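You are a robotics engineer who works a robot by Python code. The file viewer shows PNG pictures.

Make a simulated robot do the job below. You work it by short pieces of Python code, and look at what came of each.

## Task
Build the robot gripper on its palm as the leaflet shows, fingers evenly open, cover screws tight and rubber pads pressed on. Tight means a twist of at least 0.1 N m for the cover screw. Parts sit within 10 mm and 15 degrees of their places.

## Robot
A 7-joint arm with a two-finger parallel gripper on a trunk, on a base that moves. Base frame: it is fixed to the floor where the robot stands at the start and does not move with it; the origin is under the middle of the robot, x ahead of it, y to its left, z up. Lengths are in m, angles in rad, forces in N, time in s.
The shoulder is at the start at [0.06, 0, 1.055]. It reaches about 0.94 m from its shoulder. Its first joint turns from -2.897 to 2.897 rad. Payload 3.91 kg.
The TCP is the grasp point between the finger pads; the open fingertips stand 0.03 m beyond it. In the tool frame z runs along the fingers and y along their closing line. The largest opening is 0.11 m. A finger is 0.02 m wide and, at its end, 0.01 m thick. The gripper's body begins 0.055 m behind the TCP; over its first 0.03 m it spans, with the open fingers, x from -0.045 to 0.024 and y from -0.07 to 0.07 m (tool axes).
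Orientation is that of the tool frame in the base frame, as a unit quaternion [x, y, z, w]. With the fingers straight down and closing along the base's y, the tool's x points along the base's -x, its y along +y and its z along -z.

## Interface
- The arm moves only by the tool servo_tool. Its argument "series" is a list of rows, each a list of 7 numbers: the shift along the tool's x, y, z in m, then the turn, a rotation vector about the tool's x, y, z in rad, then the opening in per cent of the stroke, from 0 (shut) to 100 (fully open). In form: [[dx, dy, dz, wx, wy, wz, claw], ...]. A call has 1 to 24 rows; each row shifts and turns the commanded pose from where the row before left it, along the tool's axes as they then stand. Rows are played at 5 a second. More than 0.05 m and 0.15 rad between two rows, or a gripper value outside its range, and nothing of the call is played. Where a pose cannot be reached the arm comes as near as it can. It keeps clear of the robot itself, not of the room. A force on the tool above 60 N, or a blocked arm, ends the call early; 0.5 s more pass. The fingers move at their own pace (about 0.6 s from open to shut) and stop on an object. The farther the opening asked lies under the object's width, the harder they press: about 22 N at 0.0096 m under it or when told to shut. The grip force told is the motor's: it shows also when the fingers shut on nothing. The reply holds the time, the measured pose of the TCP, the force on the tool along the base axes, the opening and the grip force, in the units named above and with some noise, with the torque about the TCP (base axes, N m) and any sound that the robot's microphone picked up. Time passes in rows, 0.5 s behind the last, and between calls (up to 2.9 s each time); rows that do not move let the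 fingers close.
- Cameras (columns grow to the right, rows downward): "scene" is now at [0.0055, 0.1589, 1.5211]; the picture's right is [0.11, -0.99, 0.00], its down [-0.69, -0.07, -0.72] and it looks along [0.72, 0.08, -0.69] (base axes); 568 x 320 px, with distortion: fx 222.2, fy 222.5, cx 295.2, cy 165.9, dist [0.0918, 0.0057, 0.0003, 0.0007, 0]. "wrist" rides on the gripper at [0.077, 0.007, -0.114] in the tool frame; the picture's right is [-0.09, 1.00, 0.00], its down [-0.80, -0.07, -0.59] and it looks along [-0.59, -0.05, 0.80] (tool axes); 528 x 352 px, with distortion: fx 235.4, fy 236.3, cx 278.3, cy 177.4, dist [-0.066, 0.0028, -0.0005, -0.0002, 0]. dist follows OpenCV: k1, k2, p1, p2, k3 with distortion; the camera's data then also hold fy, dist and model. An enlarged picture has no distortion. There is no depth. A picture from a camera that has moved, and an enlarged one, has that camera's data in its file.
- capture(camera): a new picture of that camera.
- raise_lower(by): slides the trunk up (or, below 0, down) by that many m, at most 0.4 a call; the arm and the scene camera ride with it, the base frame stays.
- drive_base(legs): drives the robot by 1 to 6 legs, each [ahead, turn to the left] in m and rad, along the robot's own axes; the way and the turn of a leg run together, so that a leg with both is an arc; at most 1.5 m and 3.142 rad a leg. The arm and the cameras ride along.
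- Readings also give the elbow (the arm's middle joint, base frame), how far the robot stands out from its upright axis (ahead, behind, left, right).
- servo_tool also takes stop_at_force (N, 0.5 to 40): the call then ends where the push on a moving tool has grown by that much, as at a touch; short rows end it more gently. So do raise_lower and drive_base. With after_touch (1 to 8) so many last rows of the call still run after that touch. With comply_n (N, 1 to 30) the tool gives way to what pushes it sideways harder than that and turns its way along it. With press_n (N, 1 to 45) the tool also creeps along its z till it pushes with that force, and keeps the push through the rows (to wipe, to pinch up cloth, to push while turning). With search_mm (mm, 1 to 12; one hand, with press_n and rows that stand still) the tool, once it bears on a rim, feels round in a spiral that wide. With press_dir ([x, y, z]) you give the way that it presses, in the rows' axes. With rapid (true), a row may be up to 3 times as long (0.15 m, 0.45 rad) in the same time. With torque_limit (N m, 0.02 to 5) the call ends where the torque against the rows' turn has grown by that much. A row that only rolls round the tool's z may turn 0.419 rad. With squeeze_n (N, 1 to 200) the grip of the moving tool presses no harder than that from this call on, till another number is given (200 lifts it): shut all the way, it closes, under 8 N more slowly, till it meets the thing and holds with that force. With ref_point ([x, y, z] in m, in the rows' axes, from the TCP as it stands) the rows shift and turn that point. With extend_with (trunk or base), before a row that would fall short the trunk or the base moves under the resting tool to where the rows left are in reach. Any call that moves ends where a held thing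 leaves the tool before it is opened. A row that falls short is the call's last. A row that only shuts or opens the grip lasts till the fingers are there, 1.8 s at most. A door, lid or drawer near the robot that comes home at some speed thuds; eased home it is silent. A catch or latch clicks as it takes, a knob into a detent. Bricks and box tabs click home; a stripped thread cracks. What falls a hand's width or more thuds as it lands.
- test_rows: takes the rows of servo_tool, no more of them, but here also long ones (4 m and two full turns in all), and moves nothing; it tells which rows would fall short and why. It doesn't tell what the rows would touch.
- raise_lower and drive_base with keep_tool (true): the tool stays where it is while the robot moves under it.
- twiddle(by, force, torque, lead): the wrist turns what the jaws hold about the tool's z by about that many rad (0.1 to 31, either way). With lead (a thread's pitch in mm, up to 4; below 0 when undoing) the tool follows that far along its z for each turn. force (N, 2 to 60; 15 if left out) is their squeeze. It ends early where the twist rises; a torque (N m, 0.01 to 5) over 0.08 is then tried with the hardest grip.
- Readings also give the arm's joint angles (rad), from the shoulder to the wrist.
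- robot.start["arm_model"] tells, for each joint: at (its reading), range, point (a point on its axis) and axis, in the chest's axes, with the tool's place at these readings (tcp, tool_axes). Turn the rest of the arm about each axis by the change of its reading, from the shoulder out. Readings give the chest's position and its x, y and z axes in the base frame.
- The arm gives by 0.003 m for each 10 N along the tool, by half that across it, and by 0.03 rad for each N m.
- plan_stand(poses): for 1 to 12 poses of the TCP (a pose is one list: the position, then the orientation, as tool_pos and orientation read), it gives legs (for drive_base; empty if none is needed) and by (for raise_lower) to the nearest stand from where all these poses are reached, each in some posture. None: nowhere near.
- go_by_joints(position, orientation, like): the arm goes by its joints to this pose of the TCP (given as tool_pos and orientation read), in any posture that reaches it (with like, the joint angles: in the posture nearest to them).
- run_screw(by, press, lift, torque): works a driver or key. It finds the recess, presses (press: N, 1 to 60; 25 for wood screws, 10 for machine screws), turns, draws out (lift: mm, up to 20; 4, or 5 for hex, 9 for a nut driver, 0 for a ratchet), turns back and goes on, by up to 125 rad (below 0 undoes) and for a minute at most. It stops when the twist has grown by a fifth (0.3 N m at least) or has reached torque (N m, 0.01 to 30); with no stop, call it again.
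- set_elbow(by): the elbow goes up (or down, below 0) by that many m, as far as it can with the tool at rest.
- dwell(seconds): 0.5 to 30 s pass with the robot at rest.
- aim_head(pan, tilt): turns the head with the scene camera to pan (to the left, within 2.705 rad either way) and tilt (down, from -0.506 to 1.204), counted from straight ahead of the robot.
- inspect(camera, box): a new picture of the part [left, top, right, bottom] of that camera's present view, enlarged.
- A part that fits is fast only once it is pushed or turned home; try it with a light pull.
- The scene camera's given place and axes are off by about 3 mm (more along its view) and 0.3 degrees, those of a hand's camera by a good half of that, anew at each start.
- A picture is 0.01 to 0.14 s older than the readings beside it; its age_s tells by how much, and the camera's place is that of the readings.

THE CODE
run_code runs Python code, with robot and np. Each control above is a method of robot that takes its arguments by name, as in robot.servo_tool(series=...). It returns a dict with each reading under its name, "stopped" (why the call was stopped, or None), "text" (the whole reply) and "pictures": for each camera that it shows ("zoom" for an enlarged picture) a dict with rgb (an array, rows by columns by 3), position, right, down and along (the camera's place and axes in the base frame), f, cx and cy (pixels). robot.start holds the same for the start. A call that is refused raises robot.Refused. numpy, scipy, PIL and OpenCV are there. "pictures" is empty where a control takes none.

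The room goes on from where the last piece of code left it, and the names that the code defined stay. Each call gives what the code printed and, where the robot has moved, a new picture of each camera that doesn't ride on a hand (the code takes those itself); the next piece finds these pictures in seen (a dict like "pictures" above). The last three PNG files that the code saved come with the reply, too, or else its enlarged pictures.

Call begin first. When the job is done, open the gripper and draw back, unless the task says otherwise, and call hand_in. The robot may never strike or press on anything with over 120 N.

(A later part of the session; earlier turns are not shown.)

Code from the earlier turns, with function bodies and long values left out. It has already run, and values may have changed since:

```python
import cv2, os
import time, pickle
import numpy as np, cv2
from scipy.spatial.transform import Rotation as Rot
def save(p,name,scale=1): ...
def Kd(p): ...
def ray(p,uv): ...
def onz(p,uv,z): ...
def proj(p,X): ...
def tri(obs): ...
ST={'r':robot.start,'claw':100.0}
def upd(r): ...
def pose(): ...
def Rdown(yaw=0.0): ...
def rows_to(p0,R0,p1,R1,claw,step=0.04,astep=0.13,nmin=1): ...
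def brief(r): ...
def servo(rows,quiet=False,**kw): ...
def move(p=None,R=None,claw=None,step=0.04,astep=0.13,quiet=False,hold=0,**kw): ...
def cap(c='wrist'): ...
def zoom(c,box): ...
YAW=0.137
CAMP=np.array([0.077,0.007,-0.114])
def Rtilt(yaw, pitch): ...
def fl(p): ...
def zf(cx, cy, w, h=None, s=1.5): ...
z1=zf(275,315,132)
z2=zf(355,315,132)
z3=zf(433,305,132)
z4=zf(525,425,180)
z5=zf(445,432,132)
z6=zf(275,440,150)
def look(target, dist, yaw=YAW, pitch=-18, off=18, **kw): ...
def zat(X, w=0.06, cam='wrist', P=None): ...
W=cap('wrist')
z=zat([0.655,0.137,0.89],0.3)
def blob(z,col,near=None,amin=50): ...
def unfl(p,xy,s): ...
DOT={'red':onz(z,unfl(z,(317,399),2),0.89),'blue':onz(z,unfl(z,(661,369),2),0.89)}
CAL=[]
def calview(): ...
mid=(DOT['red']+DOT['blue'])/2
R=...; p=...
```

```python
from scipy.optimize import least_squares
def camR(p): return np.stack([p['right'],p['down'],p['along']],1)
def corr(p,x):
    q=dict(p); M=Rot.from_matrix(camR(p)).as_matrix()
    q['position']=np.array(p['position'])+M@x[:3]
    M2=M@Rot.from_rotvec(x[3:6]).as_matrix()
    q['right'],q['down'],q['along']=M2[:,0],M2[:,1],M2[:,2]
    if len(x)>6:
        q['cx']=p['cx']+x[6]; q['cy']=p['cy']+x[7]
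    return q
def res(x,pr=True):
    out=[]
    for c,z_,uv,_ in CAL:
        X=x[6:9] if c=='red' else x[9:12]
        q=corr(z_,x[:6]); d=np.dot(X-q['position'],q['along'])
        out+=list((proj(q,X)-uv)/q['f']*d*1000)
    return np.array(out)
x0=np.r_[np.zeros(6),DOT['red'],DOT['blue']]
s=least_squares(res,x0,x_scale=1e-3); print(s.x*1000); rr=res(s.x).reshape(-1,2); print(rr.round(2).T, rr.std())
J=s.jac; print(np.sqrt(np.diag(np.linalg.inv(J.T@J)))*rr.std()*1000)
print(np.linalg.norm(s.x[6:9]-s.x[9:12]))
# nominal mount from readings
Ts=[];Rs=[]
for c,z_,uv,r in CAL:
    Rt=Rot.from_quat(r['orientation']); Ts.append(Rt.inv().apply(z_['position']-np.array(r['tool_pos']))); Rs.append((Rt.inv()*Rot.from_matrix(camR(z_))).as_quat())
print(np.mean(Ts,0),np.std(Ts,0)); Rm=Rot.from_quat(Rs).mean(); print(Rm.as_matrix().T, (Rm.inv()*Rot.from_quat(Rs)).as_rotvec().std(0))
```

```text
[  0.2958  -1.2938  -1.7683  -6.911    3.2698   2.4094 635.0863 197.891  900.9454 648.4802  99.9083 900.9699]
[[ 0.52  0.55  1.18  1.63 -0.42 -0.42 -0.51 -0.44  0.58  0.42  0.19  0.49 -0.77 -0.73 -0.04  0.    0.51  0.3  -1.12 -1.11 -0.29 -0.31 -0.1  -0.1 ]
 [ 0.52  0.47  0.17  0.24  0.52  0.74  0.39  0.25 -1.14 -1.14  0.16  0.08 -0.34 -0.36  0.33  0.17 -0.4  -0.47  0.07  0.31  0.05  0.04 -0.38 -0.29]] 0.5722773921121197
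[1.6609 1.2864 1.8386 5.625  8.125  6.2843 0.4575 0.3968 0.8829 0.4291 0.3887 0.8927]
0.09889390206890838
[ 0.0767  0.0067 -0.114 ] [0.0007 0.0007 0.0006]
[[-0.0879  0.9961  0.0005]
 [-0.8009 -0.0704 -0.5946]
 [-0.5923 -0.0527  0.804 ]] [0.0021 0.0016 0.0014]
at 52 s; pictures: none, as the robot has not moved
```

```python
print((np.array(Ts)[::2]*1000).round(1).T)
XC=s.x[:6]
def dotmeas():
    P=cap(); out=[]
    for c in DOT:
        zz=zat(DOT[c],0.05,P=P); b=blob(zz,c,proj(zz,DOT[c]))
        out.append(onz(zz,b[0],0.901)[:2]*1000)
    return np.r_[out[0],out[1]],zz
p0,R0=pose()
for d in [(0.03,0,0),(-0.03,0,0),(0,0.03,0),(0,-0.03,0),(0,0,0.03),(0,0,-0.02)]:
    move(p0+d,R0,quiet=True); r=move(p0,R0,quiet=True)
    m1,zz=dotmeas(); r2=upd(robot.dwell(seconds=1.0)); m2,zz2=dotmeas()
    Rt=Rot.from_quat(r2['orientation'])
    print(d,(np.array(r['tool_pos'])-p0)*1000,(np.array(r2['tool_pos'])-p0)*1000,m1.round(2),m2.round(2),Rt.inv().apply(zz2['position']-np.array(r2['tool_pos']))*1000)
save(fl(cap()),'a.png',0.5)
```

```text
[[  77.1   76.4   77.6   76.8   76.5   76.8   77.    77.1   76.7   77.2   74.8   76.5]
 [   6.8    5.4    8.4    6.7    6.3    6.8    7.2    6.1    6.7    6.8    6.7    6.5]
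 [-113.8 -114.  -114.  -112.9 -115.  -113.2 -114.  -114.7 -113.6 -113.6 -114.8 -114.2]]
(0.03, 0, 0) [-1.1  1.2 -1.4] [-1.5  1.2 -1.1] [636.19 195.98 649.6   98.95] [635.92 196.01 649.4   98.89] [  75.333     5.5667 -114.2986]
(-0.03, 0, 0) [-0.4  0.5 -1.8] [ 1.6  0.6 -1.6] [633.68 196.65 646.92 100.07] [634.99 196.08 648.28  98.76] [  78.0054    5.9429 -113.9874]
(0, 0.03, 0) [0.5 0.6 2.4] [0.9 0.5 2.1] [634.4  196.95 647.92  99.5 ] [634.62 196.73 648.12  99.37] [  77.3007    6.652  -114.2885]
(0, -0.03, 0) [-1.2 -1.5 -3.5] [-0.6  1.2 -4.6] [634.87 195.55 648.1   98.13] [635.54 197.6  648.68 100.43] [  75.4056    6.9394 -114.1487]
(0, 0, 0.03) [0.9 2.6 0.1] [1.2 2.6 0.2] [634.31 196.81 647.64  99.26] [634.33 196.83 647.65  99.36] [  78.0677    7.326  -113.7724]
(0, 0, -0.02) [-0.6 -0.5 -2. ] [-0.7 -0.4 -2.3] [635.26 197.1  648.61 100.19] [635.26 197.16 648.62 100.05] [  76.7486    6.9025 -113.3929]
at 65 s; pictures: scene, a.png
```

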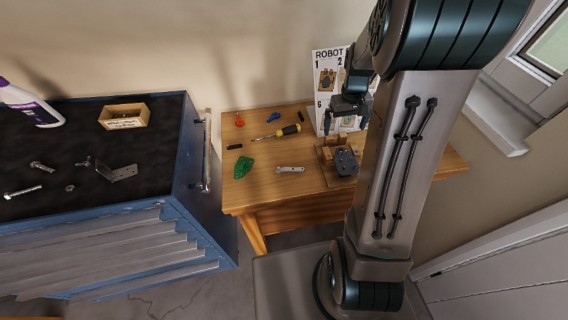

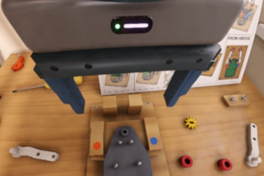

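```python
Pref=cap()
def dotraw():
    out=[]
    for c in DOT:
        zz=zat(DOT[c],0.05,P=Pref); q=dict(zz)
        for k in ('position','right','down','along'): q[k]=Pref[k]
        b=blob(zz,c,proj(q,DOT[c])); out.append(onz(q,b[0],0.901)[:2]*1000)
    return np.r_[out[0],out[1]],zz
m0,_=dotraw()
for d in [(0.03,0,0),(-0.03,0,0),(0,0.03,0),(0,-0.03,0),(0,0,-0.03),(0,0,0.02),(0.003,0,0),(-0.003,0,0)]:
    servo([list(d)+[0,0,0,100]],quiet=True); r=servo([list(-np.array(d))+[0,0,0,100]],quiet=True)
    m1,zz=dotraw(); r2=upd(robot.dwell(seconds=1.0)); m2,zz2=dotraw()
    print(d,(np.array(r['tool_pos'])-p0)*1000,(np.array(r2['tool_pos'])-p0)*1000,(m1-m0).round(2),(m2-m0).round(2),(zz2['position']-Pref['position'])*1000,r2['joint angles'],r2['chest position'])
save(fl(cap()),'a.png',0.5)
```

```text
(0.03, 0, 0) [-1.4 -1.2 -0.2] [-1.5 -1.3 -0.4] [ 0.02 -0.01  0.01  0.31] [0.41 0.14 0.36 0.45] [-0.8 -0.1  0.9] [0.209, 0.293, -0.089, 1.981, 0.031, 0.871, -0.312] [0.185, 0.2044, 1.055]
(-0.03, 0, 0) [-1.2 -0.6 -2.7] [-1.2 -0.6 -2.6] [-0.53  0.87 -0.48  0.39] [-0.59  0.83 -0.53  0.31] [ 0.1 -2.5 -1. ] [0.211, 0.3, -0.087, 1.979, 0.031, 0.867, -0.314] [0.1859, 0.2044, 1.0555]
(0, 0.03, 0) [-0.8 -0.5 -1.2] [-1.  -0.7 -1.5] [ 0.22 -0.43  0.22 -0.55] [ 0.49 -0.2   0.51 -0.42] [-2.   1.  -0.8] [0.209, 0.297, -0.087, 1.983, 0.031, 0.867, -0.312] [0.1859, 0.2044, 1.0555]
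(0, -0.03, 0) [-2.9 -2.1 -0.3] [-2.7 -1.7  0. ] [0.75 0.43 0.62 1.14] [0.73 0.28 0.63 0.98] [-1.9 -0.5  1.7] [0.211, 0.291, -0.087, 1.981, 0.031, 0.873, -0.314] [0.1855, 0.2051, 1.056]
(0, 0, -0.03) [-0.9 -2.8 -0.8] [-0.6 -3.2 -0.7] [-0.63  1.56 -0.7   2.  ] [-0.45  1.8  -0.51  2.24] [-0.7 -2.2  1.8] [0.213, 0.297, -0.089, 1.977, 0.031, 0.873, -0.318] [0.1853, 0.2048, 1.0557]
(0, 0, 0.02) [ 0.  -1.7  0.1] [-0.4 -1.7  0.1] [-1.25  0.39 -1.38  1.28] [-1.02  0.44 -1.13  1.24] [-0.4 -0.2  1.7] [0.211, 0.295, -0.087, 1.976, 0.031, 0.874, -0.314] [0.1862, 0.2051, 1.0543]
(0.003, 0, 0) [-0.2 -2.9  1.2] [-0.2 -2.9  1.3] [-0.6   1.29 -0.75  2.32] [-0.7   1.29 -0.85  2.31] [ 0.6 -2.2  2.6] [0.213, 0.293, -0.089, 1.976, 0.031, 0.876, -0.316] [0.1861, 0.2058, 1.0554]
(-0.003, 0, 0) [-0.7 -3.8 -0.6] [-0.5 -3.8 -0.7] [-0.94  1.06 -1.08  1.94] [-0.97  1.15 -1.1   1.98] [ 1.  -1.9  2.2] [0.211, 0.295, -0.089, 1.976, 0.031, 0.874, -0.316] [0.1861, 0.2058, 1.0554]
at 83 s; pictures: scene, a.png
```

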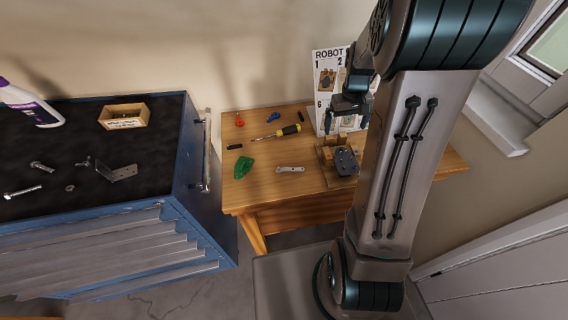

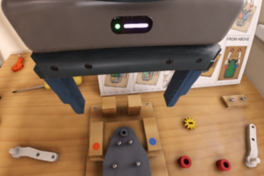

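```python
t=time.time(); z=zoom('wrist',[200,20,288,79]); print(time.time()-t, z['f'],z['cx'],z['cy'])
t=time.time(); z2_=zoom('wrist',[190,0,366,117]); print(time.time()-t, z2_['f'],z2_['cx'],z2_['cy'])
t=time.time(); P=cap(); print(time.time()-t)
t=time.time(); robot.dwell(seconds=1); print(time.time()-t)
print(z['position'],z2_['position'],P['position'],z['along'],P['along'])
save(fl(z),'a.png',2); save(fl(z2_),'b.png',2)
print(os.cpu_count())
```

```text
1.1045258045196533 1307.9 462.1 904.7
0.8903787136077881 665.1 264.8 524.7
0.5321989059448242
0.5297410488128662
[0.6029 0.146  1.1202] [0.6029 0.146  1.1202] [0.6029 0.146  1.1202] [ 0.591   0.0317 -0.806 ] [ 0.591   0.0317 -0.806 ]
2
at 84 s; pictures: scene, a.png, b.png
```

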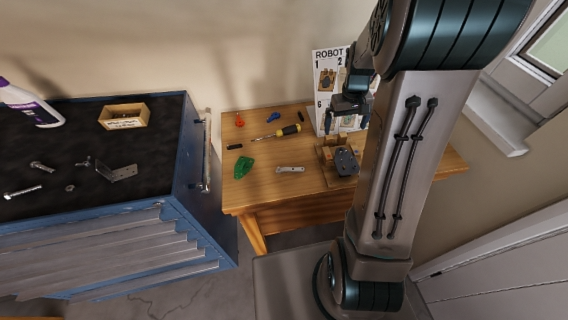

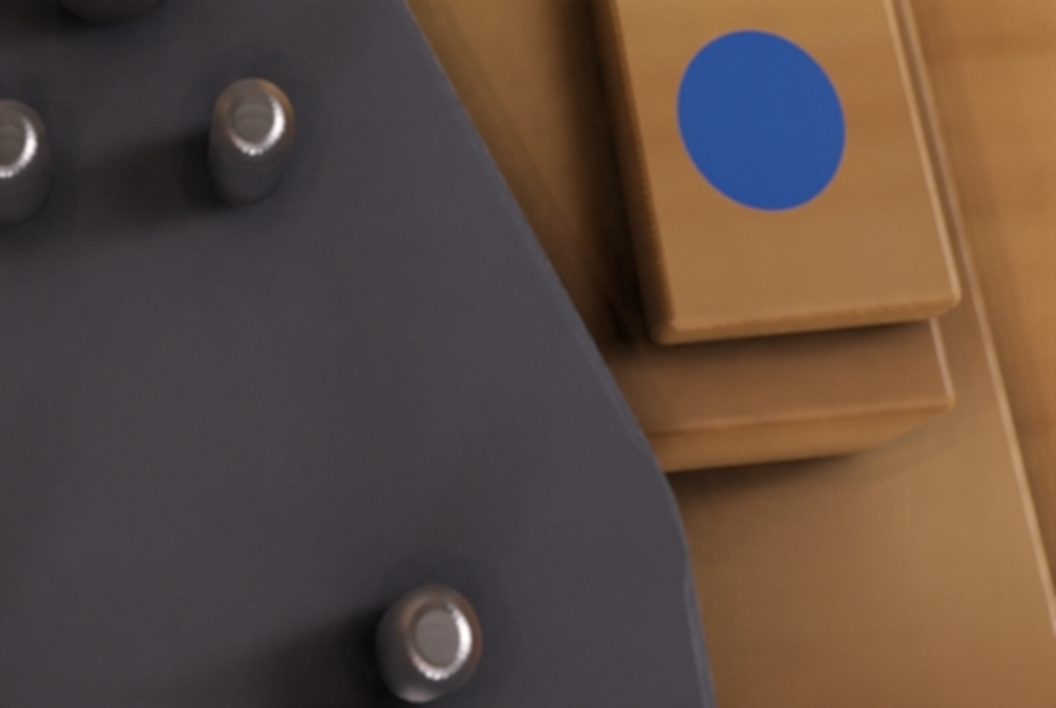

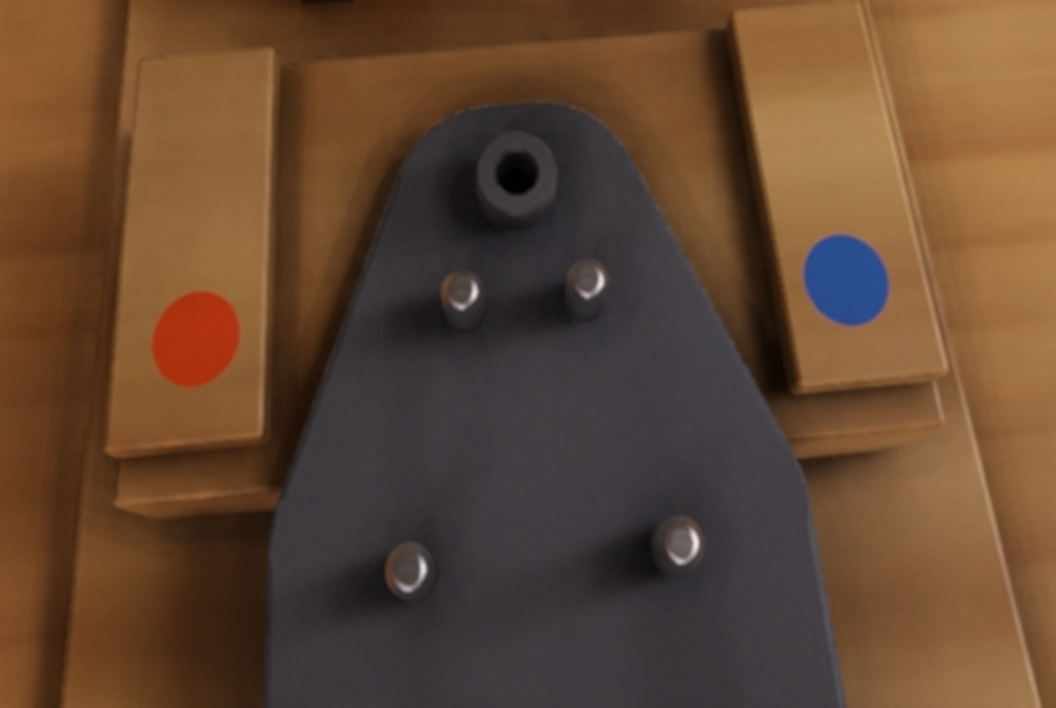

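```python
src='''
# jig frame J (mm): X right, Y away from the robot, Z up
JF={'o':np.array([0.607,0.144,0.901]),'yaw':0.137}
def JR(): 
    a=JF['yaw']; return np.array([[np.sin(a),np.cos(a),0],[-np.cos(a),np.sin(a),0],[0,0,1.]])
def j2b(X): return JF['o']+(np.array(X,float)/1000)@JR().T
def b2j(p): return (np.array(p,float)-JF['o'])@JR()*1000
HE={'wrist':np.zeros(6),'scene':np.zeros(6)}
class View:
    def __init__(s,cam='wrist'):
        s.cam=cam; s.P=cap(cam); s.tiles=[]; s.r=ST['r']; s.reset()
    def reset(s):
        q=corr(s.P,HE[s.cam]); s.c=b2j(q['position']); s.M=JR().T@camR(q); s.c0=s.c.copy(); s.M0=s.M.copy()
    def camxyz(s,X): return (np.array(X,float)-s.c)@s.M
    def px(s,X,t=None):
        t=s.P if t is None else t; C=s.camxyz(X); x=C[...,0]/C[...,2]; y=C[...,1]/C[...,2]
        if 'dist' in t:
            k1,k2,p1,p2,k3=t['dist']; r2=x*x+y*y; k=1+k1*r2+k2*r2*r2
            x,y=x*k+2*p1*x*y+p2*(r2+2*x*x),y*k+p1*(r2+2*y*y)+2*p2*x*y
        return np.stack([x*t['f']+t['cx'],y*t.get('fy',t['f'])+t['cy']],-1)
    def box(s,b): s.tiles.append(zoom(s.cam,b)); return s.tiles[-1]
    def cover(s,pts,mag=6):
        uv=s.px(np.array(pts,float).reshape(-1,3)); H,W=s.P['rgb'].shape[:2]
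        lo=np.clip(uv.min(0)-1,0,[W,H]); hi=np.clip(uv.max(0)+1,0,[W,H]); w,h=W/mag,H/mag
        if (hi-lo).min()<=0: return s
        def cs(a,b,t,L):
            n=int(max(1,np.ceil((b-a-0.1*t)/(0.9*t))))
            c=[(a+b)/2] if n==1 else np.linspace(a+t/2,b-t/2,n)
            return np.clip(c,t/2,L-t/2)
        for u in cs(lo[0],hi[0],w,W):
            for v in cs(lo[1],hi[1],h,H): s.box([u-w/2,v-h/2,u+w/2,v+h/2])
        return s
    def around(s,X,r,mag=6):
        a=np.linspace(0,2*np.pi,12,endpoint=False)
        return s.cover(np.array(X,float)+np.c_[r*np.cos(a),r*np.sin(a),0*a],mag)
    def sample(s,X):
        uv=s.px(X).astype(np.float32)
        out=cv2.remap(s.P['rgb'],uv[...,0],uv[...,1],cv2.INTER_CUBIC); best=np.zeros(uv.shape[:2])
        for t in s.tiles:
            uv=s.px(X,t).astype(np.float32); H,W=t['rgb'].shape[:2]
            m=np.minimum(np.minimum(uv[...,0]-1,W-2-uv[...,0]),np.minimum(uv[...,1]-1,H-2-uv[...,1]))
            sc=np.where(m>0,np.round(t['f']/s.P['f'])*1000+m,0); k=sc>best
            if k.any():
                im=cv2.remap(t['rgb'],uv[...,0],uv[...,1],cv2.INTER_LINEAR); out[k]=im[k]; best[k]=sc[k]
        return out
    def ortho(s,X,w,h=None,res=0.1):
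        h=w if h is None else h; nx=int(round(w/res))+1; ny=int(round(h/res))+1
        gx,gy=np.meshgrid(X[0]-w/2+np.arange(nx)*res,X[1]+h/2-np.arange(ny)*res)
        return Ortho(s.sample(np.stack([gx,gy,np.full_like(gx,X[2])],-1)),X[0]-w/2,X[1]+h/2,res,X[2],s)
    def dirto(s,X):
        C=s.camxyz(X); return C/C[2]
    def onz(s,n,z):
        d=s.M@n; return s.c+d*(z-s.c[2])/d[2]
    def toz(s,X,z): return s.onz(s.dirto(X),z)
class Ortho:
    def __init__(s,im,x0,y1,res,z,v): s.raw=im; s.im=im.copy(); s.x0=x0; s.y1=y1; s.res=res; s.z=z; s.v=v
    def uv(s,X):
        X=np.array(X,float)
        if X.shape[-1]==3:
            c=s.v.c; X=c+(X-c)*((s.z-c[2])/(X[...,2:3]-c[2]))
        return np.stack([(X[...,0]-s.x0)/s.res,(s.y1-X[...,1])/s.res],-1)
    def xy(s,uv): 
        uv=np.array(uv,float); return np.stack([s.x0+uv[...,0]*s.res,s.y1-uv[...,1]*s.res],-1)
    def gain(s,g=0.7):
        s.im=(255*(s.im/255.)**g).astype(np.uint8); return s
    def grid(s,st=10,lines=False):
        H,W=s.im.shape[:2]; xs=np.arange(np.ceil(s.x0/st)*st,s.x0+W*s.res,st); ys=np.arange(np.floor(s.y1/st)*st,s.y1-H*s.res,-st)
        for x in xs:
            u=int(round((x-s.x0)/s.res)); cv2.putText(s.im,'%g'%x,(u-10,12),0,0.4,(0,255,255),1,cv2.LINE_AA)
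            for y in ys:
                v=int(round((s.y1-y)/s.res)); cv2.drawMarker(s.im,(u,v),(0,255,255),cv2.MARKER_CROSS,5,1)
        for y in ys: cv2.putText(s.im,'%g'%y,(1,int(round((s.y1-y)/s.res))+4),0,0.4,(0,255,255),1,cv2.LINE_AA)
        return s
    def poly(s,X,col=(0,255,0),closed=True):
        cv2.polylines(s.im,[np.round(s.uv(X)*16).astype(np.int32)],closed,col,1,cv2.LINE_AA,4); return s
    def circ(s,X,r,col=(0,255,0)):
        a=np.linspace(0,2*np.pi,48,endpoint=False); X=np.array(X,float); d=np.c_[r*np.cos(a),r*np.sin(a),0*a][:,:len(X)]
        return s.poly(X+d,col)
def sheet(ims,name,cols=None,scale=1):
    ims=[i.im if isinstance(i,Ortho) else i for i in ims]; cols=cols or len(ims)
    H=max(i.shape[0] for i in ims)+3; W=max(i.shape[1] for i in ims)+3; rows=-(-len(ims)//cols)
    o=np.full((H*rows,W*cols,3),255,np.uint8)
    for k,i in enumerate(ims): o[k//cols*H:k//cols*H+i.shape[0],k%cols*W:k%cols*W+i.shape[1]]=i
    save(o,name,scale)
def rect(x0,x1,y0,y1,z): return [[x0,y0,z],[x1,y0,z],[x1,y1,z],[x0,y1,z]]
'''
open('h3.py','w').write(src); exec(src)
SV=[]
for yaw,pitch,dist,off,tg in [(0,-15,0.22,17,(0,10,0)),(0,8,0.24,18,(0,25,0)),(90,0,0.24,20,(0,20,0)),(-90,0,0.24,20,(0,20,0))]:
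    p,R=look(j2b(tg),dist,yaw=YAW+np.radians(yaw),pitch=pitch,off=off); assert p[2]>0.98
    move(p,R,hold=3); v=View(); v.cover(rect(-65,65,-50,115,0),3); v.cover(rect(-28,28,-42,66,10),6); SV.append(v); print(len(v.tiles),v.c)
sheet([v.ortho((0,25,0),150,210,0.25).gain().grid(20) for v in SV[:2]],'a.png')
sheet([v.ortho((0,25,0),150,210,0.25).gain().grid(20) for v in SV[2:]],'b.png')
```

```text
t85 p [0.653  0.1525 0.9922] z [-0.254 -0.036 -0.967] yaw8.0 F [0.0, -0.1, 0.5] T [0.01, -0.01, 0.0] op 0.11 gf 0.2 stop: None
5 [ -9.4418   1.8064 221.2   ]
t87 p [0.6165 0.144  1.0151] z [ 0.139  0.014 -0.99 ] yaw8.1 F [-0.1, -0.1, 0.4] T [0.02, -0.01, 0.0] op 0.11 gf 0.1 stop: None
5 [ -7.0929 -82.2015 215.    ]
t90 p [0.6288 0.1406 1.0111] z [-0.006  0.002 -1.   ] yaw97.5 F [-0.5, 0.0, 0.1] T [-0.01, -0.03, -0.01] op 0.11 gf 0.0 stop: None
8 [ 83.3614  15.9648 223.    ]
t96 p [0.6284 0.1541 1.0141] z [ 0.002 -0.001 -1.   ] yaw-82.1 F [0.4, 0.4, 0.4] T [0.02, 0.0, 0.0] op 0.11 gf 0.0 stop: None
8 [-83.7333  28.1998 227.7   ]
at 96 s; pictures: scene, a.png, b.png
```

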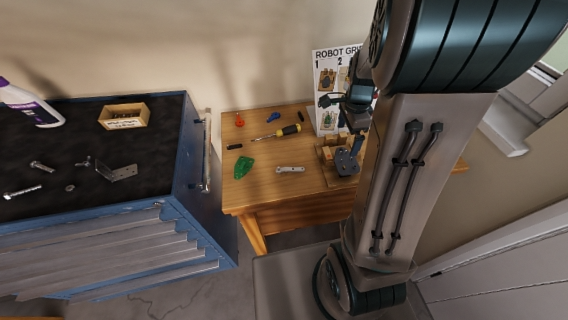

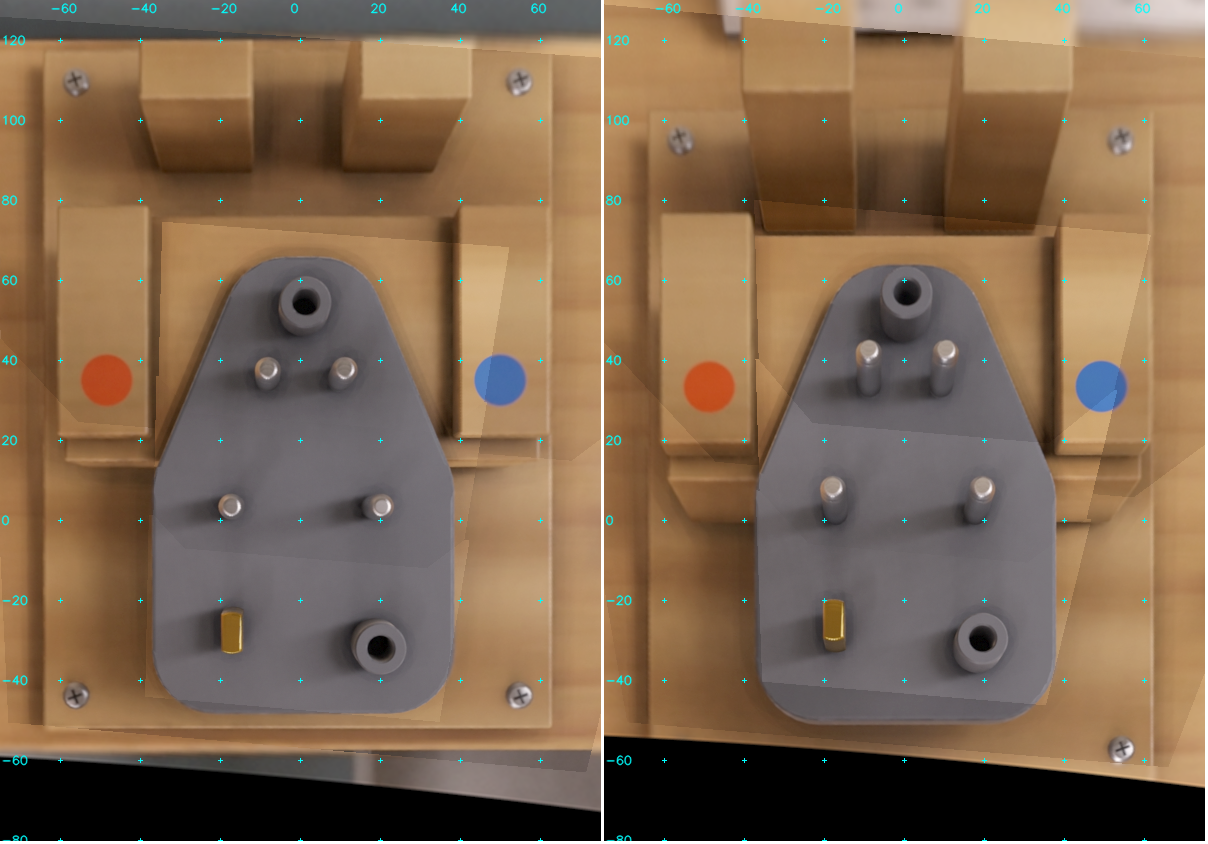

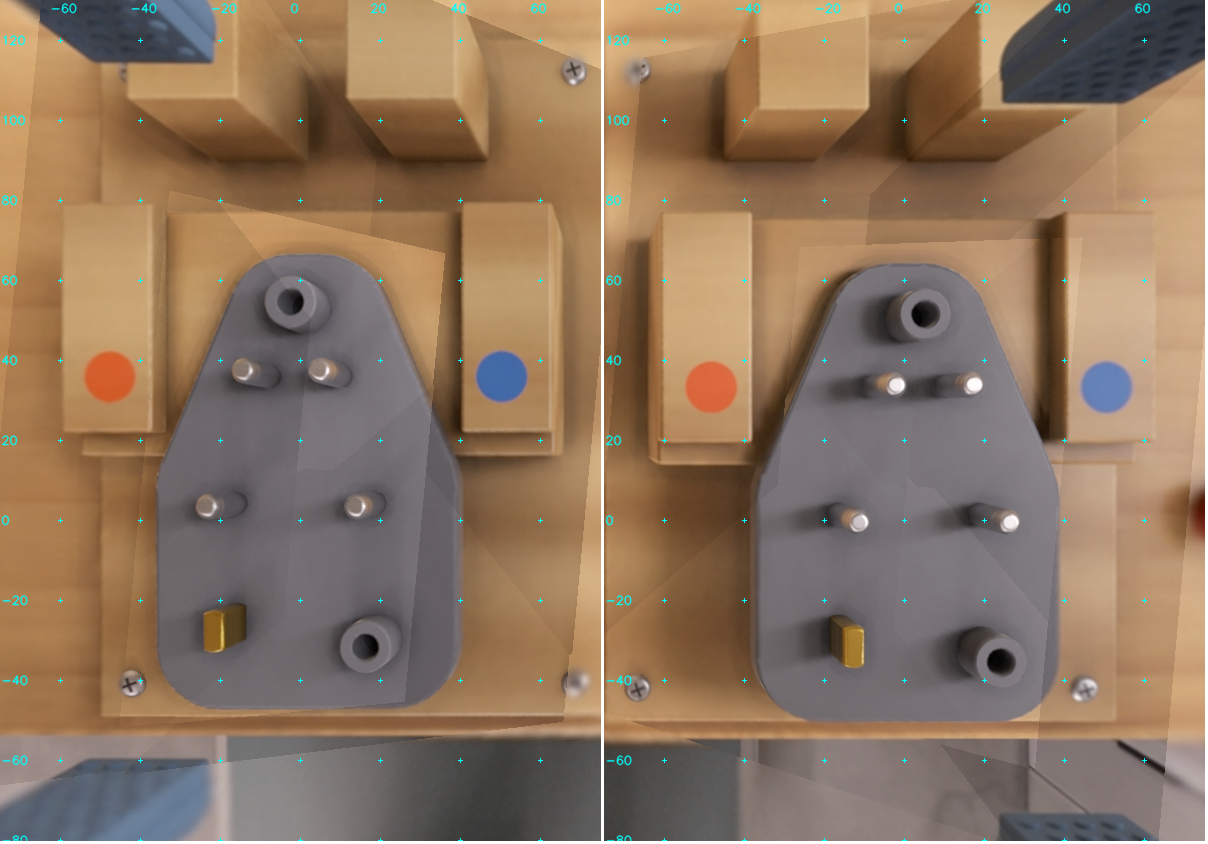

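```python
src='''
from scipy import ndimage as ndi
from scipy.optimize import least_squares, minimize
def circfit(o,X,r,srch=2.0,rfree=0.0,sig=0.12,arc=None):
    im=o.raw.astype(np.float32); sg=sig/o.res
    gx=np.stack([ndi.gaussian_filter(im[...,i],sg,order=(0,1)) for i in range(3)],-1)/o.res
    gy=np.stack([ndi.gaussian_filter(im[...,i],sg,order=(1,0)) for i in range(3)],-1)/o.res
    a=np.linspace(0,2*np.pi,72,endpoint=False) if arc is None else np.radians(np.linspace(arc[0],arc[1],60))
    ca,sa=np.cos(a),-np.sin(a); c0=o.uv(np.array(X,float))
    def score(C,R):
        u=(C[:,0:1]+R/o.res*ca).astype(np.float32); v=(C[:,1:2]+R/o.res*sa).astype(np.float32)
        f=lambda g:np.stack([ndi.map_coordinates(g[...,i],[v,u],order=1,mode='nearest') for i in range(3)],-1)
        A,B=f(gx),f(gy)
        rad=np.linalg.norm(A*ca[None,:,None]+B*sa[None,:,None],axis=-1); tan=np.linalg.norm(-A*sa[None,:,None]+B*ca[None,:,None],axis=-1)
        return np.sqrt(np.maximum(rad-tan,0)+1).mean(1)
    g=np.arange(-srch,srch+1e-6,0.1)/o.res; C=c0+np.stack(np.meshgrid(g,g),-1).reshape(-1,2)
    best=None
    for R in (np.arange(r-rfree,r+rfree+1e-6,0.1) if rfree else [r]):
        sc=score(C,R); i=sc.argmax()
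        if best is None or sc[i]>best[0]: best=(sc[i],C[i],R)
    g=np.arange(-0.12,0.121,0.02)/o.res; C=best[1]+np.stack(np.meshgrid(g,g),-1).reshape(-1,2); R0=best[2]
    for R in (R0+np.arange(-0.08,0.081,0.02) if rfree else [r]):
        sc=score(C,R); i=sc.argmax()
        if sc[i]>=best[0]: best=(sc[i],C[i],R)
    return np.r_[o.xy(best[1]),o.z],best[2],best[0]
'''
open('h4.py','w').write(src); exec(src)
LM={'red':((-48.3,35,0),6.3),'blue':((50,35,0),6.3),'gL':((-17,2.5,13),1.6),'gR':((20,2.5,13),1.6),'lL':((-8.2,35.5,13),1.6),'lR':((10.4,35.5,13),1.6),'pT':((1,52.5,8),3.1),'pB':((19.5,-32.5,8),3.1)}
OBS={};ims=[]
for i,v in enumerate(SV):
    for n,(X,r_) in LM.items():
        o=v.ortho(X,18,18,0.05); c,R_,sc=circfit(o,X,r_,2.5,0.3); OBS[i,n]=v.dirto(c); print(i,n,c.round(2),round(R_,2),round(sc,1))
        o.gain().circ(c,R_); ims.append(cv2.resize(o.im,None,fx=0.45,fy=0.45,interpolation=cv2.INTER_AREA))
sheet(ims,'a.png',8)
```

```text
0 red [-48.42  35.04   0.  ] 6.38 7.9
0 blue [49.88 35.1   0.  ] 6.4 12.7
0 gL [-16.56   3.52  13.  ] 1.96 12.9
0 gR [18.96  3.3  13.  ] 1.78 14.2
0 lL [-7.78 35.7  13.  ] 1.82 10.9
0 lR [10.36 35.68 13.  ] 1.84 10.5
0 pT [ 1.1 52.7  8. ] 3.3 11.4
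0 pB [ 18.82 -30.68   8.  ] 3.02 12.9
1 red [-48.8   33.36   0.  ] 6.34 8.1
1 blue [49.18 33.5   0.  ] 6.38 13.6
1 gL [-16.84   2.88  13.  ] 1.86 9.9
1 gR [17.78  3.24 13.  ] 1.78 11.8
1 lL [-8.92 35.54 13.  ] 1.86 11.1
1 lR [ 9.18 35.52 13.  ] 1.84 10.9
1 pT [ 0.32 51.74  8.  ] 3.16 11.6
1 pB [ 18.72 -31.5    8.  ] 3.32 13.4
2 red [-47.62  35.92   0.  ] 6.3 8.0
2 blue [50.3  35.98  0.  ] 6.34 11.8
2 gL [-17.74   4.04  13.  ] 1.98 9.9
2 gR [17.76  3.54 13.  ] 1.74 10.5
2 lL [-8.38 36.56 13.  ] 1.96 8.8
2 lR [ 9.2  36.56 13.  ] 1.74 9.7
2 pT [ 0.64 53.26  8.  ] 3.18 12.5
2 pB [ 18.66 -29.9    8.  ] 3.16 12.5
3 red [-48.3  33.3   0. ] 6.42 9.4
3 blue [50.5 33.3  0. ] 6.38 10.0
3 gL [-15.12   1.08  13.  ] 1.82 16.4
3 gR [20.4   1.22 13.  ] 1.72 18.5
3 lL [-6.46 33.56 13.  ] 1.74 18.8
3 lR [11.8  33.62 13.  ] 1.74 19.6
3 pT [ 2.24 50.72  8.  ] 3.44 13.8
3 pB [ 20.46 -33.26   8.  ] 3.46 13.1
at 96 s; pictures: a.png
```

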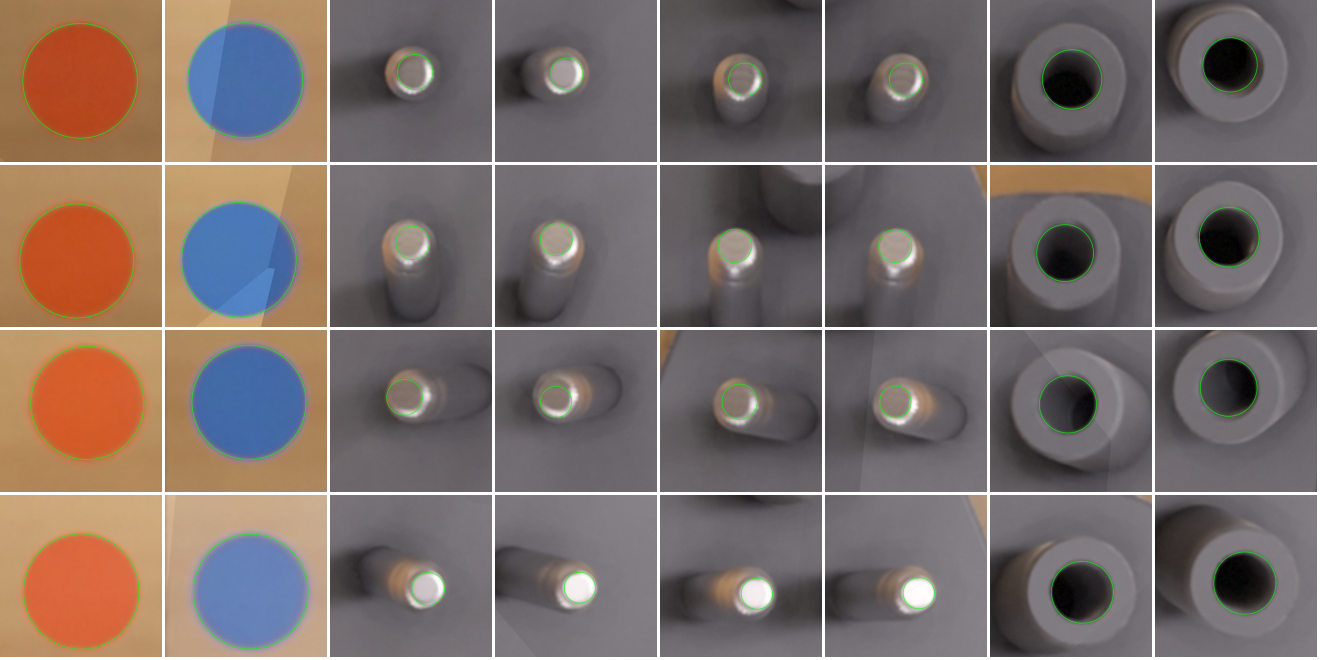

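```python
LM['pT']=((1,52.3,8),6.2); LM['pB']=((19.2,-31.3,8),6.2)
LM.update({'sTL':((-64,128,-38),3.4),'sTR':((65.5,128,-38),3.4),'sBL':((-64,-50.5,-38),3.4),'sBR':((65.5,-50.5,-38),3.4)})
def pick(v,uvs,z=0): return v.dirto(np.r_[uvs,z])
def triv(obs):
    A=np.zeros((3,3));b=np.zeros(3);rs=[]
    for v,n in obs:
        d=v.M@n; d=d/np.linalg.norm(d); M=np.eye(3)-np.outer(d,d); A+=M; b+=M@v.c; rs.append((v.c,M))
    X=np.linalg.solve(A,b); return X,np.round([np.linalg.norm(M@(X-o)) for o,M in rs],2)
for n,obs in dict(sTR=[(0,(54.7,109.7)),(1,(54.2,95)),(2,(68.2,112.3))],sTL=[(0,(-56,109.5)),(1,(-55.8,95))],sBL=[(0,(-56,-43.7)),(2,(-42.2,-40.7)),(3,(-66.5,-42.2))],sBR=[(0,(54.8,-43.7)),(1,(54.5,-57.2)),(3,(45,-42.2))]).items():
    X,e=triv([(SV[i],pick(SV[i],uv)) for i,uv in obs]); print(n,X,e); LM[n]=(X,3.6)
VIS={'sTR':[0,1,2],'sTL':[0,1],'sBL':[0,2,3],'sBR':[0,1,3],'pT':range(4),'pB':range(4)}
ims=[]
for n in VIS:
    for i in VIS[n]:
        v=SV[i]; X,r_=LM[n]; o=v.ortho(X,18,18,0.05); c,R_,sc=circfit(o,X,r_,2.5,0.3); OBS[i,n]=v.dirto(c); print(i,n,c.round(2),round(R_,2),round(sc,1))
        o.gain().circ(c,R_); ims.append(cv2.resize(o.im,None,fx=0.45,fy=0.45,interpolation=cv2.INTER_AREA))
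sheet(ims,'a.png',7)
```

```text
sTR [ 65.9532 129.4313 -40.7972] [0.56 0.62 0.68]
sTL [-65.3153 130.489  -43.0897] [0.24 0.24]
sBL [-63.646  -51.7027 -37.1132] [0.4  1.55 1.89]
sBR [ 65.3147 -52.5288 -36.5419] [1.3  0.53 0.94]
0 sTR [ 66.21 129.45 -40.8 ] 3.88 6.3
1 sTR [ 65.13 128.25 -40.8 ] 3.98 5.2
2 sTR [ 65.21 129.91 -40.8 ] 3.78 7.6
0 sTL [-65.28 130.49 -43.09] 3.98 5.1
1 sTL [-65.82 129.33 -43.09] 3.54 4.6
0 sBL [-64.27 -51.26 -37.11] 3.6 8.0
2 sBL [-63.13 -50.1  -37.11] 3.68 9.1
3 sBL [-64.33 -53.44 -37.11] 3.68 8.5
0 sBR [ 65.77 -51.95 -36.54] 3.28 9.7
1 sBR [ 64.25 -52.87 -36.54] 3.72 9.9
3 sBR [ 66.07 -54.11 -36.54] 3.56 7.5
0 pT [ 1.1 52.7  8. ] 6.1 8.3
1 pT [ 0.48 51.84  8.  ] 6.1 8.1
2 pT [ 0.7  53.28  8.  ] 6.22 9.6
3 pT [ 2.22 50.78  8.  ] 5.98 9.7
0 pB [ 19.22 -30.92   8.  ] 6.04 9.8
1 pB [ 18.7  -31.52   8.  ] 6.08 9.7
2 pB [ 18.76 -29.98   8.  ] 6.18 9.1
3 pB [ 20.48 -33.28   8.  ] 5.98 8.1
at 96 s; pictures: a.png
```

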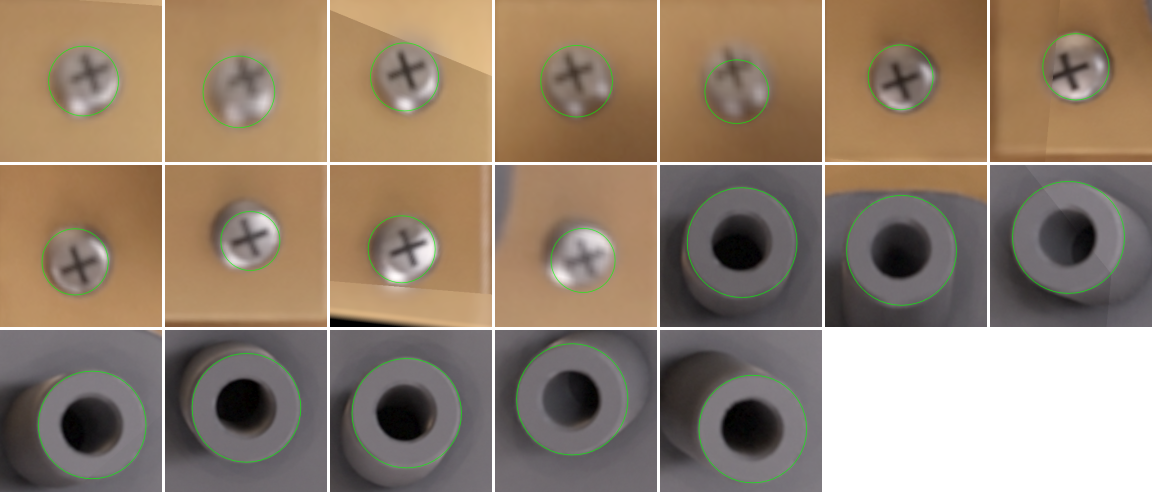

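```python
src='''
def crossfit(o,X,srch=2.5,L=1.7,wd=0.3):
    g=cv2.cvtColor(o.raw,cv2.COLOR_RGB2GRAY).astype(np.float32); n=int(2.0/o.res); yy,xx=np.mgrid[-n:n+1,-n:n+1]*o.res
    c0=o.uv(np.array(X,float)); best=None
    for a in np.radians(np.arange(0,90,5)):
        u=xx*np.cos(a)+yy*np.sin(a); w=-xx*np.sin(a)+yy*np.cos(a)
        T=-np.maximum(np.exp(-u*u/2/wd**2),np.exp(-w*w/2/wd**2)).astype(np.float32); m=(np.hypot(xx,yy)<L+0.2).astype(np.float32)
        T=(T-(T*m).sum()/m.sum())*m
        s=cv2.filter2D(g,-1,T.astype(np.float32))/np.abs(T).sum(); Y,Xx=np.mgrid[:s.shape[0],:s.shape[1]]; s[np.hypot(Xx-c0[0],Y-c0[1])*o.res>srch]=-1e9
        i=np.unravel_index(s.argmax(),s.shape)
        if best is None or s[i]>best[0]: best=(s[i],i,a)
    return np.r_[o.xy([best[1][1],best[1][0]]),o.z],-np.degrees(best[2]),best[0]
'''
open('h5.py','w').write(src); exec(src)
ims=[]
for n in ['sTR','sTL','sBL','sBR']:
    for i in VIS[n]:
        v=SV[i]; X,r_=LM[n]; o=v.ortho(X,14,14,0.05); c,a,sc=crossfit(o,X,3); OBS[i,n]=v.dirto(c); print(i,n,c.round(2),a,sc)
        ims.append(o.gain().circ(c,0.5).im)
sheet(ims,'a.png',6,0.6)
# views: SV (4) + CAL (12)
views=[(v.P,[(n,OBS[i,n]) for n in LM if (i,n) in OBS]) for i,v in enumerate(SV)]
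for k in range(0,len(CAL),2):
    views.append((CAL[k][1],[(c,np.array([(uv[0]-z_['cx'])/z_['f'],(uv[1]-z_['cy'])/z_['f'],1])) for c,z_,uv,_ in CAL[k:k+2]]))
names=list(LM); SIG={n:0.05 if n in('red','blue') else 0.15 if n[0] in 'gl' else 0.08 for n in names}
def vpose(P,he,d):
    q=corr(P,he); return b2j(q['position'])+d[:3],Rot.from_rotvec(d[3:]/1000).as_matrix()@JR().T@camR(q)
def bres(x):
    he=x[:6]/1000; L=x[6:6+3*len(names)].reshape(-1,3); D=x[6+3*len(names):].reshape(-1,6); out=list(x[:3]/1.7)+list(x[3:6]/3)
    for (P,obs),d in zip(views,D):
        c,M=vpose(P,he,d); out+=list(d[:3]/0.7)+list(d[3:]/1.5)
        for n,u in obs:
            C=(L[names.index(n)]-c)@M; out+=list((C[:2]-u[:2]*C[2])/SIG[n])
    return np.array(out)
x0=np.r_[np.zeros(6),np.array([LM[n][0] for n in names],float).ravel(),np.zeros(6*len(views))]
s=least_squares(bres,x0); print(s.cost*2,len(s.fun)-len(x0)); sd=np.sqrt(np.diag(np.linalg.inv(s.jac.T@s.jac)))
print('HE',s.x[:6],sd[:6]); L=s.x[6:6+3*len(names)].reshape(-1,3)
for n,l in zip(names,L): print(n,l.round(2))
print(s.x[6+3*len(names):].reshape(-1,6).round(2))
```

```text
0 sTR [ 66.95 130.33 -40.8 ] -70.0 20.252514
1 sTR [ 66.   129.93 -40.8 ] -70.0 14.800402
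2 sTR [ 65.45 130.63 -40.8 ] -70.0 28.303684
0 sTL [-65.57 131.39 -43.09] -70.0 19.074121
1 sTL [-66.22 131.84 -43.09] -70.0 14.387624
0 sBL [-64.3  -51.75 -37.11] -70.0 22.825203
2 sBL [-63.9  -50.7  -37.11] -70.0 33.697712
3 sBL [-63.9  -53.85 -37.11] -70.0 23.92347
0 sBR [ 65.76 -51.58 -36.54] -70.0 31.628399
1 sBR [ 65.01 -52.73 -36.54] -70.0 37.42093
3 sBR [ 66.41 -53.83 -36.54] -70.0 23.803347
93.96871530087213 98
HE [ 1.079  -0.2466 -0.1348 -0.123   0.3545 -0.058 ] [0.3405 0.6625 1.2385 1.1901 1.6995 2.1353]
red [-49.38  34.98  -0.89]
blue [49.29 34.98 -0.78]
gL [-17.3    3.1   15.57]
gR [17.55  3.01 15.7 ]
lL [-8.74 35.24 15.19]
lR [ 9.08 35.16 15.59]
pT [ 0.22 52.13  9.4 ]
pB [ 18.23 -30.95   9.43]
sTL [-65.03 128.01 -36.66]
sTR [ 64.91 128.   -36.72]
sBL [-65.1  -51.92 -36.98]
sBR [ 64.94 -51.89 -36.85]
[[ 0.32  0.01 -0.04 -0.31 -0.06 -0.49]
 [ 0.71  0.69  0.59  1.08 -0.34 -1.28]
 [-0.72  0.    0.61  0.18  0.99 -0.53]
 [-0.72  0.37 -0.76  0.49  1.06  0.01]
 [-0.47  0.47 -0.14  0.57  0.56 -0.48]
 [-1.04  0.4  -0.85  0.08  0.91  1.2 ]
 [ 0.1   0.31  0.36  0.41 -0.14  0.61]
 [ 0.05  0.14  0.66  0.19  0.36 -0.21]
 [ 0.77 -0.59 -0.2  -0.64 -0.92  1.12]
 [ 0.37 -0.32  0.43 -0.4  -0.31 -0.5 ]
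 [ 0.5  -0.43 -0.35 -0.64 -0.47 -0.37]
 [ 0.12 -0.11 -0.04 -0.12 -0.28  0.72]
 [-0.2   0.38 -0.15  0.43  0.27 -1.06]
 [ 0.16 -0.96  0.67 -1.04 -0.28 -0.23]
 [ 0.02  0.15 -0.3   0.13 -0.08  0.35]
 [ 0.05 -0.51 -0.48 -0.61 -0.2   0.96]]
at 96 s; pictures: a.png
```

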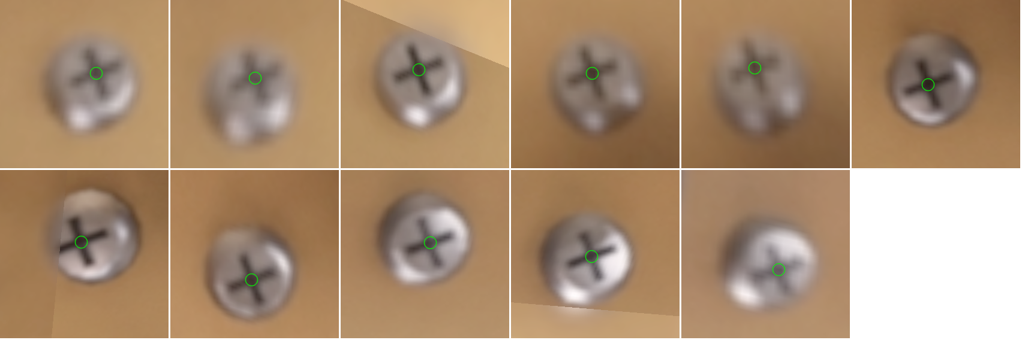

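```python
HE['wrist']=s.x[:6]/1000
JF['o']=j2b([0,3.1,-0.9]); print(JF)
src='''
LMK={'red':((-49.32,31.85,0.05),'c',6.4,0.05),'blue':((49.32,31.85,0.05),'c',6.4,0.05),
'gL':((-17.5,0,16.4),'c',1.8,0.2),'gR':((17.5,0,16.4),'c',1.8,0.2),'lL':((-9,32,16.4),'c',1.8,0.2),'lR':((9,32,16.4),'c',1.8,0.2),
'pT':((0.1,49,10.3),'c',6.05,0.1),'pB':((18.1,-34,10.3),'c',6.05,0.1),
'sTL':((-65,124.95,-35.9),'x',3,0.1),'sTR':((65,124.95,-35.9),'x',3,0.1),'sBL':((-65,-55,-35.9),'x',3,0.1),'sBR':((65,-55,-35.9),'x',3,0.1)}
def hastile(v,X,r,minmag=4):
    a=np.linspace(0,2*np.pi,8,endpoint=False); pts=np.array(X,float)+np.c_[r*np.cos(a),r*np.sin(a),0*a]
    for t in v.tiles:
        if t['f']/v.P['f']<minmag: continue
        uv=v.px(pts,t); H,W=t['rgb'].shape[:2]
        if uv.min()>1 and (uv.max(0)<[W-2,H-2]).all(): return True
    return False
def inpic(v,X,r):
    a=np.linspace(0,2*np.pi,8,endpoint=False); pts=np.array(X,float)+np.c_[r*np.cos(a),r*np.sin(a),0*a]
    uv=v.px(pts); H,W=v.P['rgb'].shape[:2]; return uv.min()>1 and (uv.max(0)<[W-2,H-2]).all()
def pnp(v,obs,sp=0.75,sr=1.5):
    def f(d):
        c=v.c0+d[:3]; M=Rot.from_rotvec(d[3:]/1000).as_matrix()@v.M0; out=list(d[:3]/sp)+list(d[3:]/sr)
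        for X,u,sg in obs:
            C=(np.array(X,float)-c)@M; out+=list((C[:2]-u[:2]*C[2])/sg)
        return np.array(out)
    s=least_squares(f,np.zeros(6),loss='soft_l1',f_scale=2); d=s.x
    v.c=v.c0+d[:3]; v.M=Rot.from_rotvec(d[3:]/1000).as_matrix()@v.M0; v.d=d
    return d,f(d)[6:].reshape(-1,2)*np.array([o[2] for o in obs])[:,None]
def locate(v,names,shoot=True,show=None,srch=2.8,pr=True):
    names=[n for n in names if inpic(v,LMK[n][0],LMK[n][2]*0.8)]
    if shoot:
        for n in names:
            X,k,r,sg=LMK[n]
            if not hastile(v,X,r+2): v.around(X,1)
    for it in range(2):
        obs=[];ims=[]
        for n in names:
            X,k,r,sg=LMK[n]; sr=srch if it==0 else 0.7; o=v.ortho(X,2*r+2*sr+2,None,0.07)
            c=circfit(o,X,r,sr)[0] if k=='c' else crossfit(o,X,sr)[0]
            obs.append((X,v.dirto(c),sg)); ims.append(cv2.resize(o.gain().circ(c,r if k=='c' else 0.4).im,(150,150),interpolation=cv2.INTER_AREA))
        d,e=pnp(v,obs)
    v.obs=obs; v.lmims=ims
    if pr: print('pose corr',d.round(2),'res',{n:tuple(float(x) for x in ee.round(2)) for n,ee in zip(names,e)})
    if show: sheet(ims,show,8)
    return v
'''
open('h6.py','w').write(src); exec(src)
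for i,v in enumerate(SV):
    v.reset(); locate(v,['red','blue','gL','gR','lL','lR','pT','pB']+[n for n in ['sTR','sTL','sBL','sBR'] if i in VIS[n]],shoot=False)
sheet([v.ortho((-17.5,-30,16),24,24,0.05).gain().grid(2) for v in SV],'a.png',2)
sheet([v.ortho((-17.5,-15,0),30,50,0.08).gain().grid(5) for v in SV],'b.png',4)
```

```text
{'o': array([0.6101, 0.1444, 0.9001]), 'yaw': 0.137}
pose corr [ 0.08 -0.02 -0.09 -0.21 -1.1  -0.77] res {'red': (-0.06, 0.02), 'blue': (-0.06, -0.02), 'gL': (0.34, -0.09), 'gR': (0.25, 0.01), 'lL': (0.38, 0.04), 'lR': (0.3, 0.07), 'pT': (0.1, -0.02), 'pB': (0.04, 0.03), 'sTR': (0.04, -0.02), 'sTL': (0.03, 0.03), 'sBL': (-0.02, -0.04), 'sBR': (-0.02, 0.01)}
pose corr [ 0.44  0.73  0.54  0.91 -1.31 -1.69] res {'red': (-0.0, 0.0), 'blue': (-0.02, -0.04), 'gL': (0.47, 0.24), 'gR': (-0.3, 0.01), 'lL': (-0.19, -0.06), 'lR': (-0.26, -0.02), 'pT': (0.12, -0.03), 'pB': (0.16, 0.08), 'sTR': (0.02, 0.08), 'sTL': (-0.02, -0.01), 'sBR': (-0.06, 0.0)}
pose corr [-0.97 -0.05  0.77  0.21 -0.16 -0.83] res {'red': (0.01, -0.02), 'blue': (0.02, -0.04), 'gL': (-0.13, -0.14), 'gR': (-0.49, 0.12), 'lL': (0.19, 0.74), 'lR': (0.17, -0.01), 'pT': (0.05, 0.13), 'pB': (-0.14, 0.05), 'sTR': (-0.06, -0.04), 'sBL': (0.03, 0.02)}
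pose corr [-0.92  0.55 -1.1  -0.37 -0.13 -0.1 ] res {'red': (0.03, 0.06), 'blue': (0.01, 0.0), 'gL': (-0.1, -0.17), 'gR': (-0.23, -0.09), 'lL': (0.1, -0.15), 'lR': (-0.08, -0.14), 'pT': (0.01, -0.11), 'pB': (-0.04, -0.14), 'sBL': (-0.08, 0.02), 'sBR': (0.01, 0.07)}
at 96 s; pictures: a.png, b.png
```

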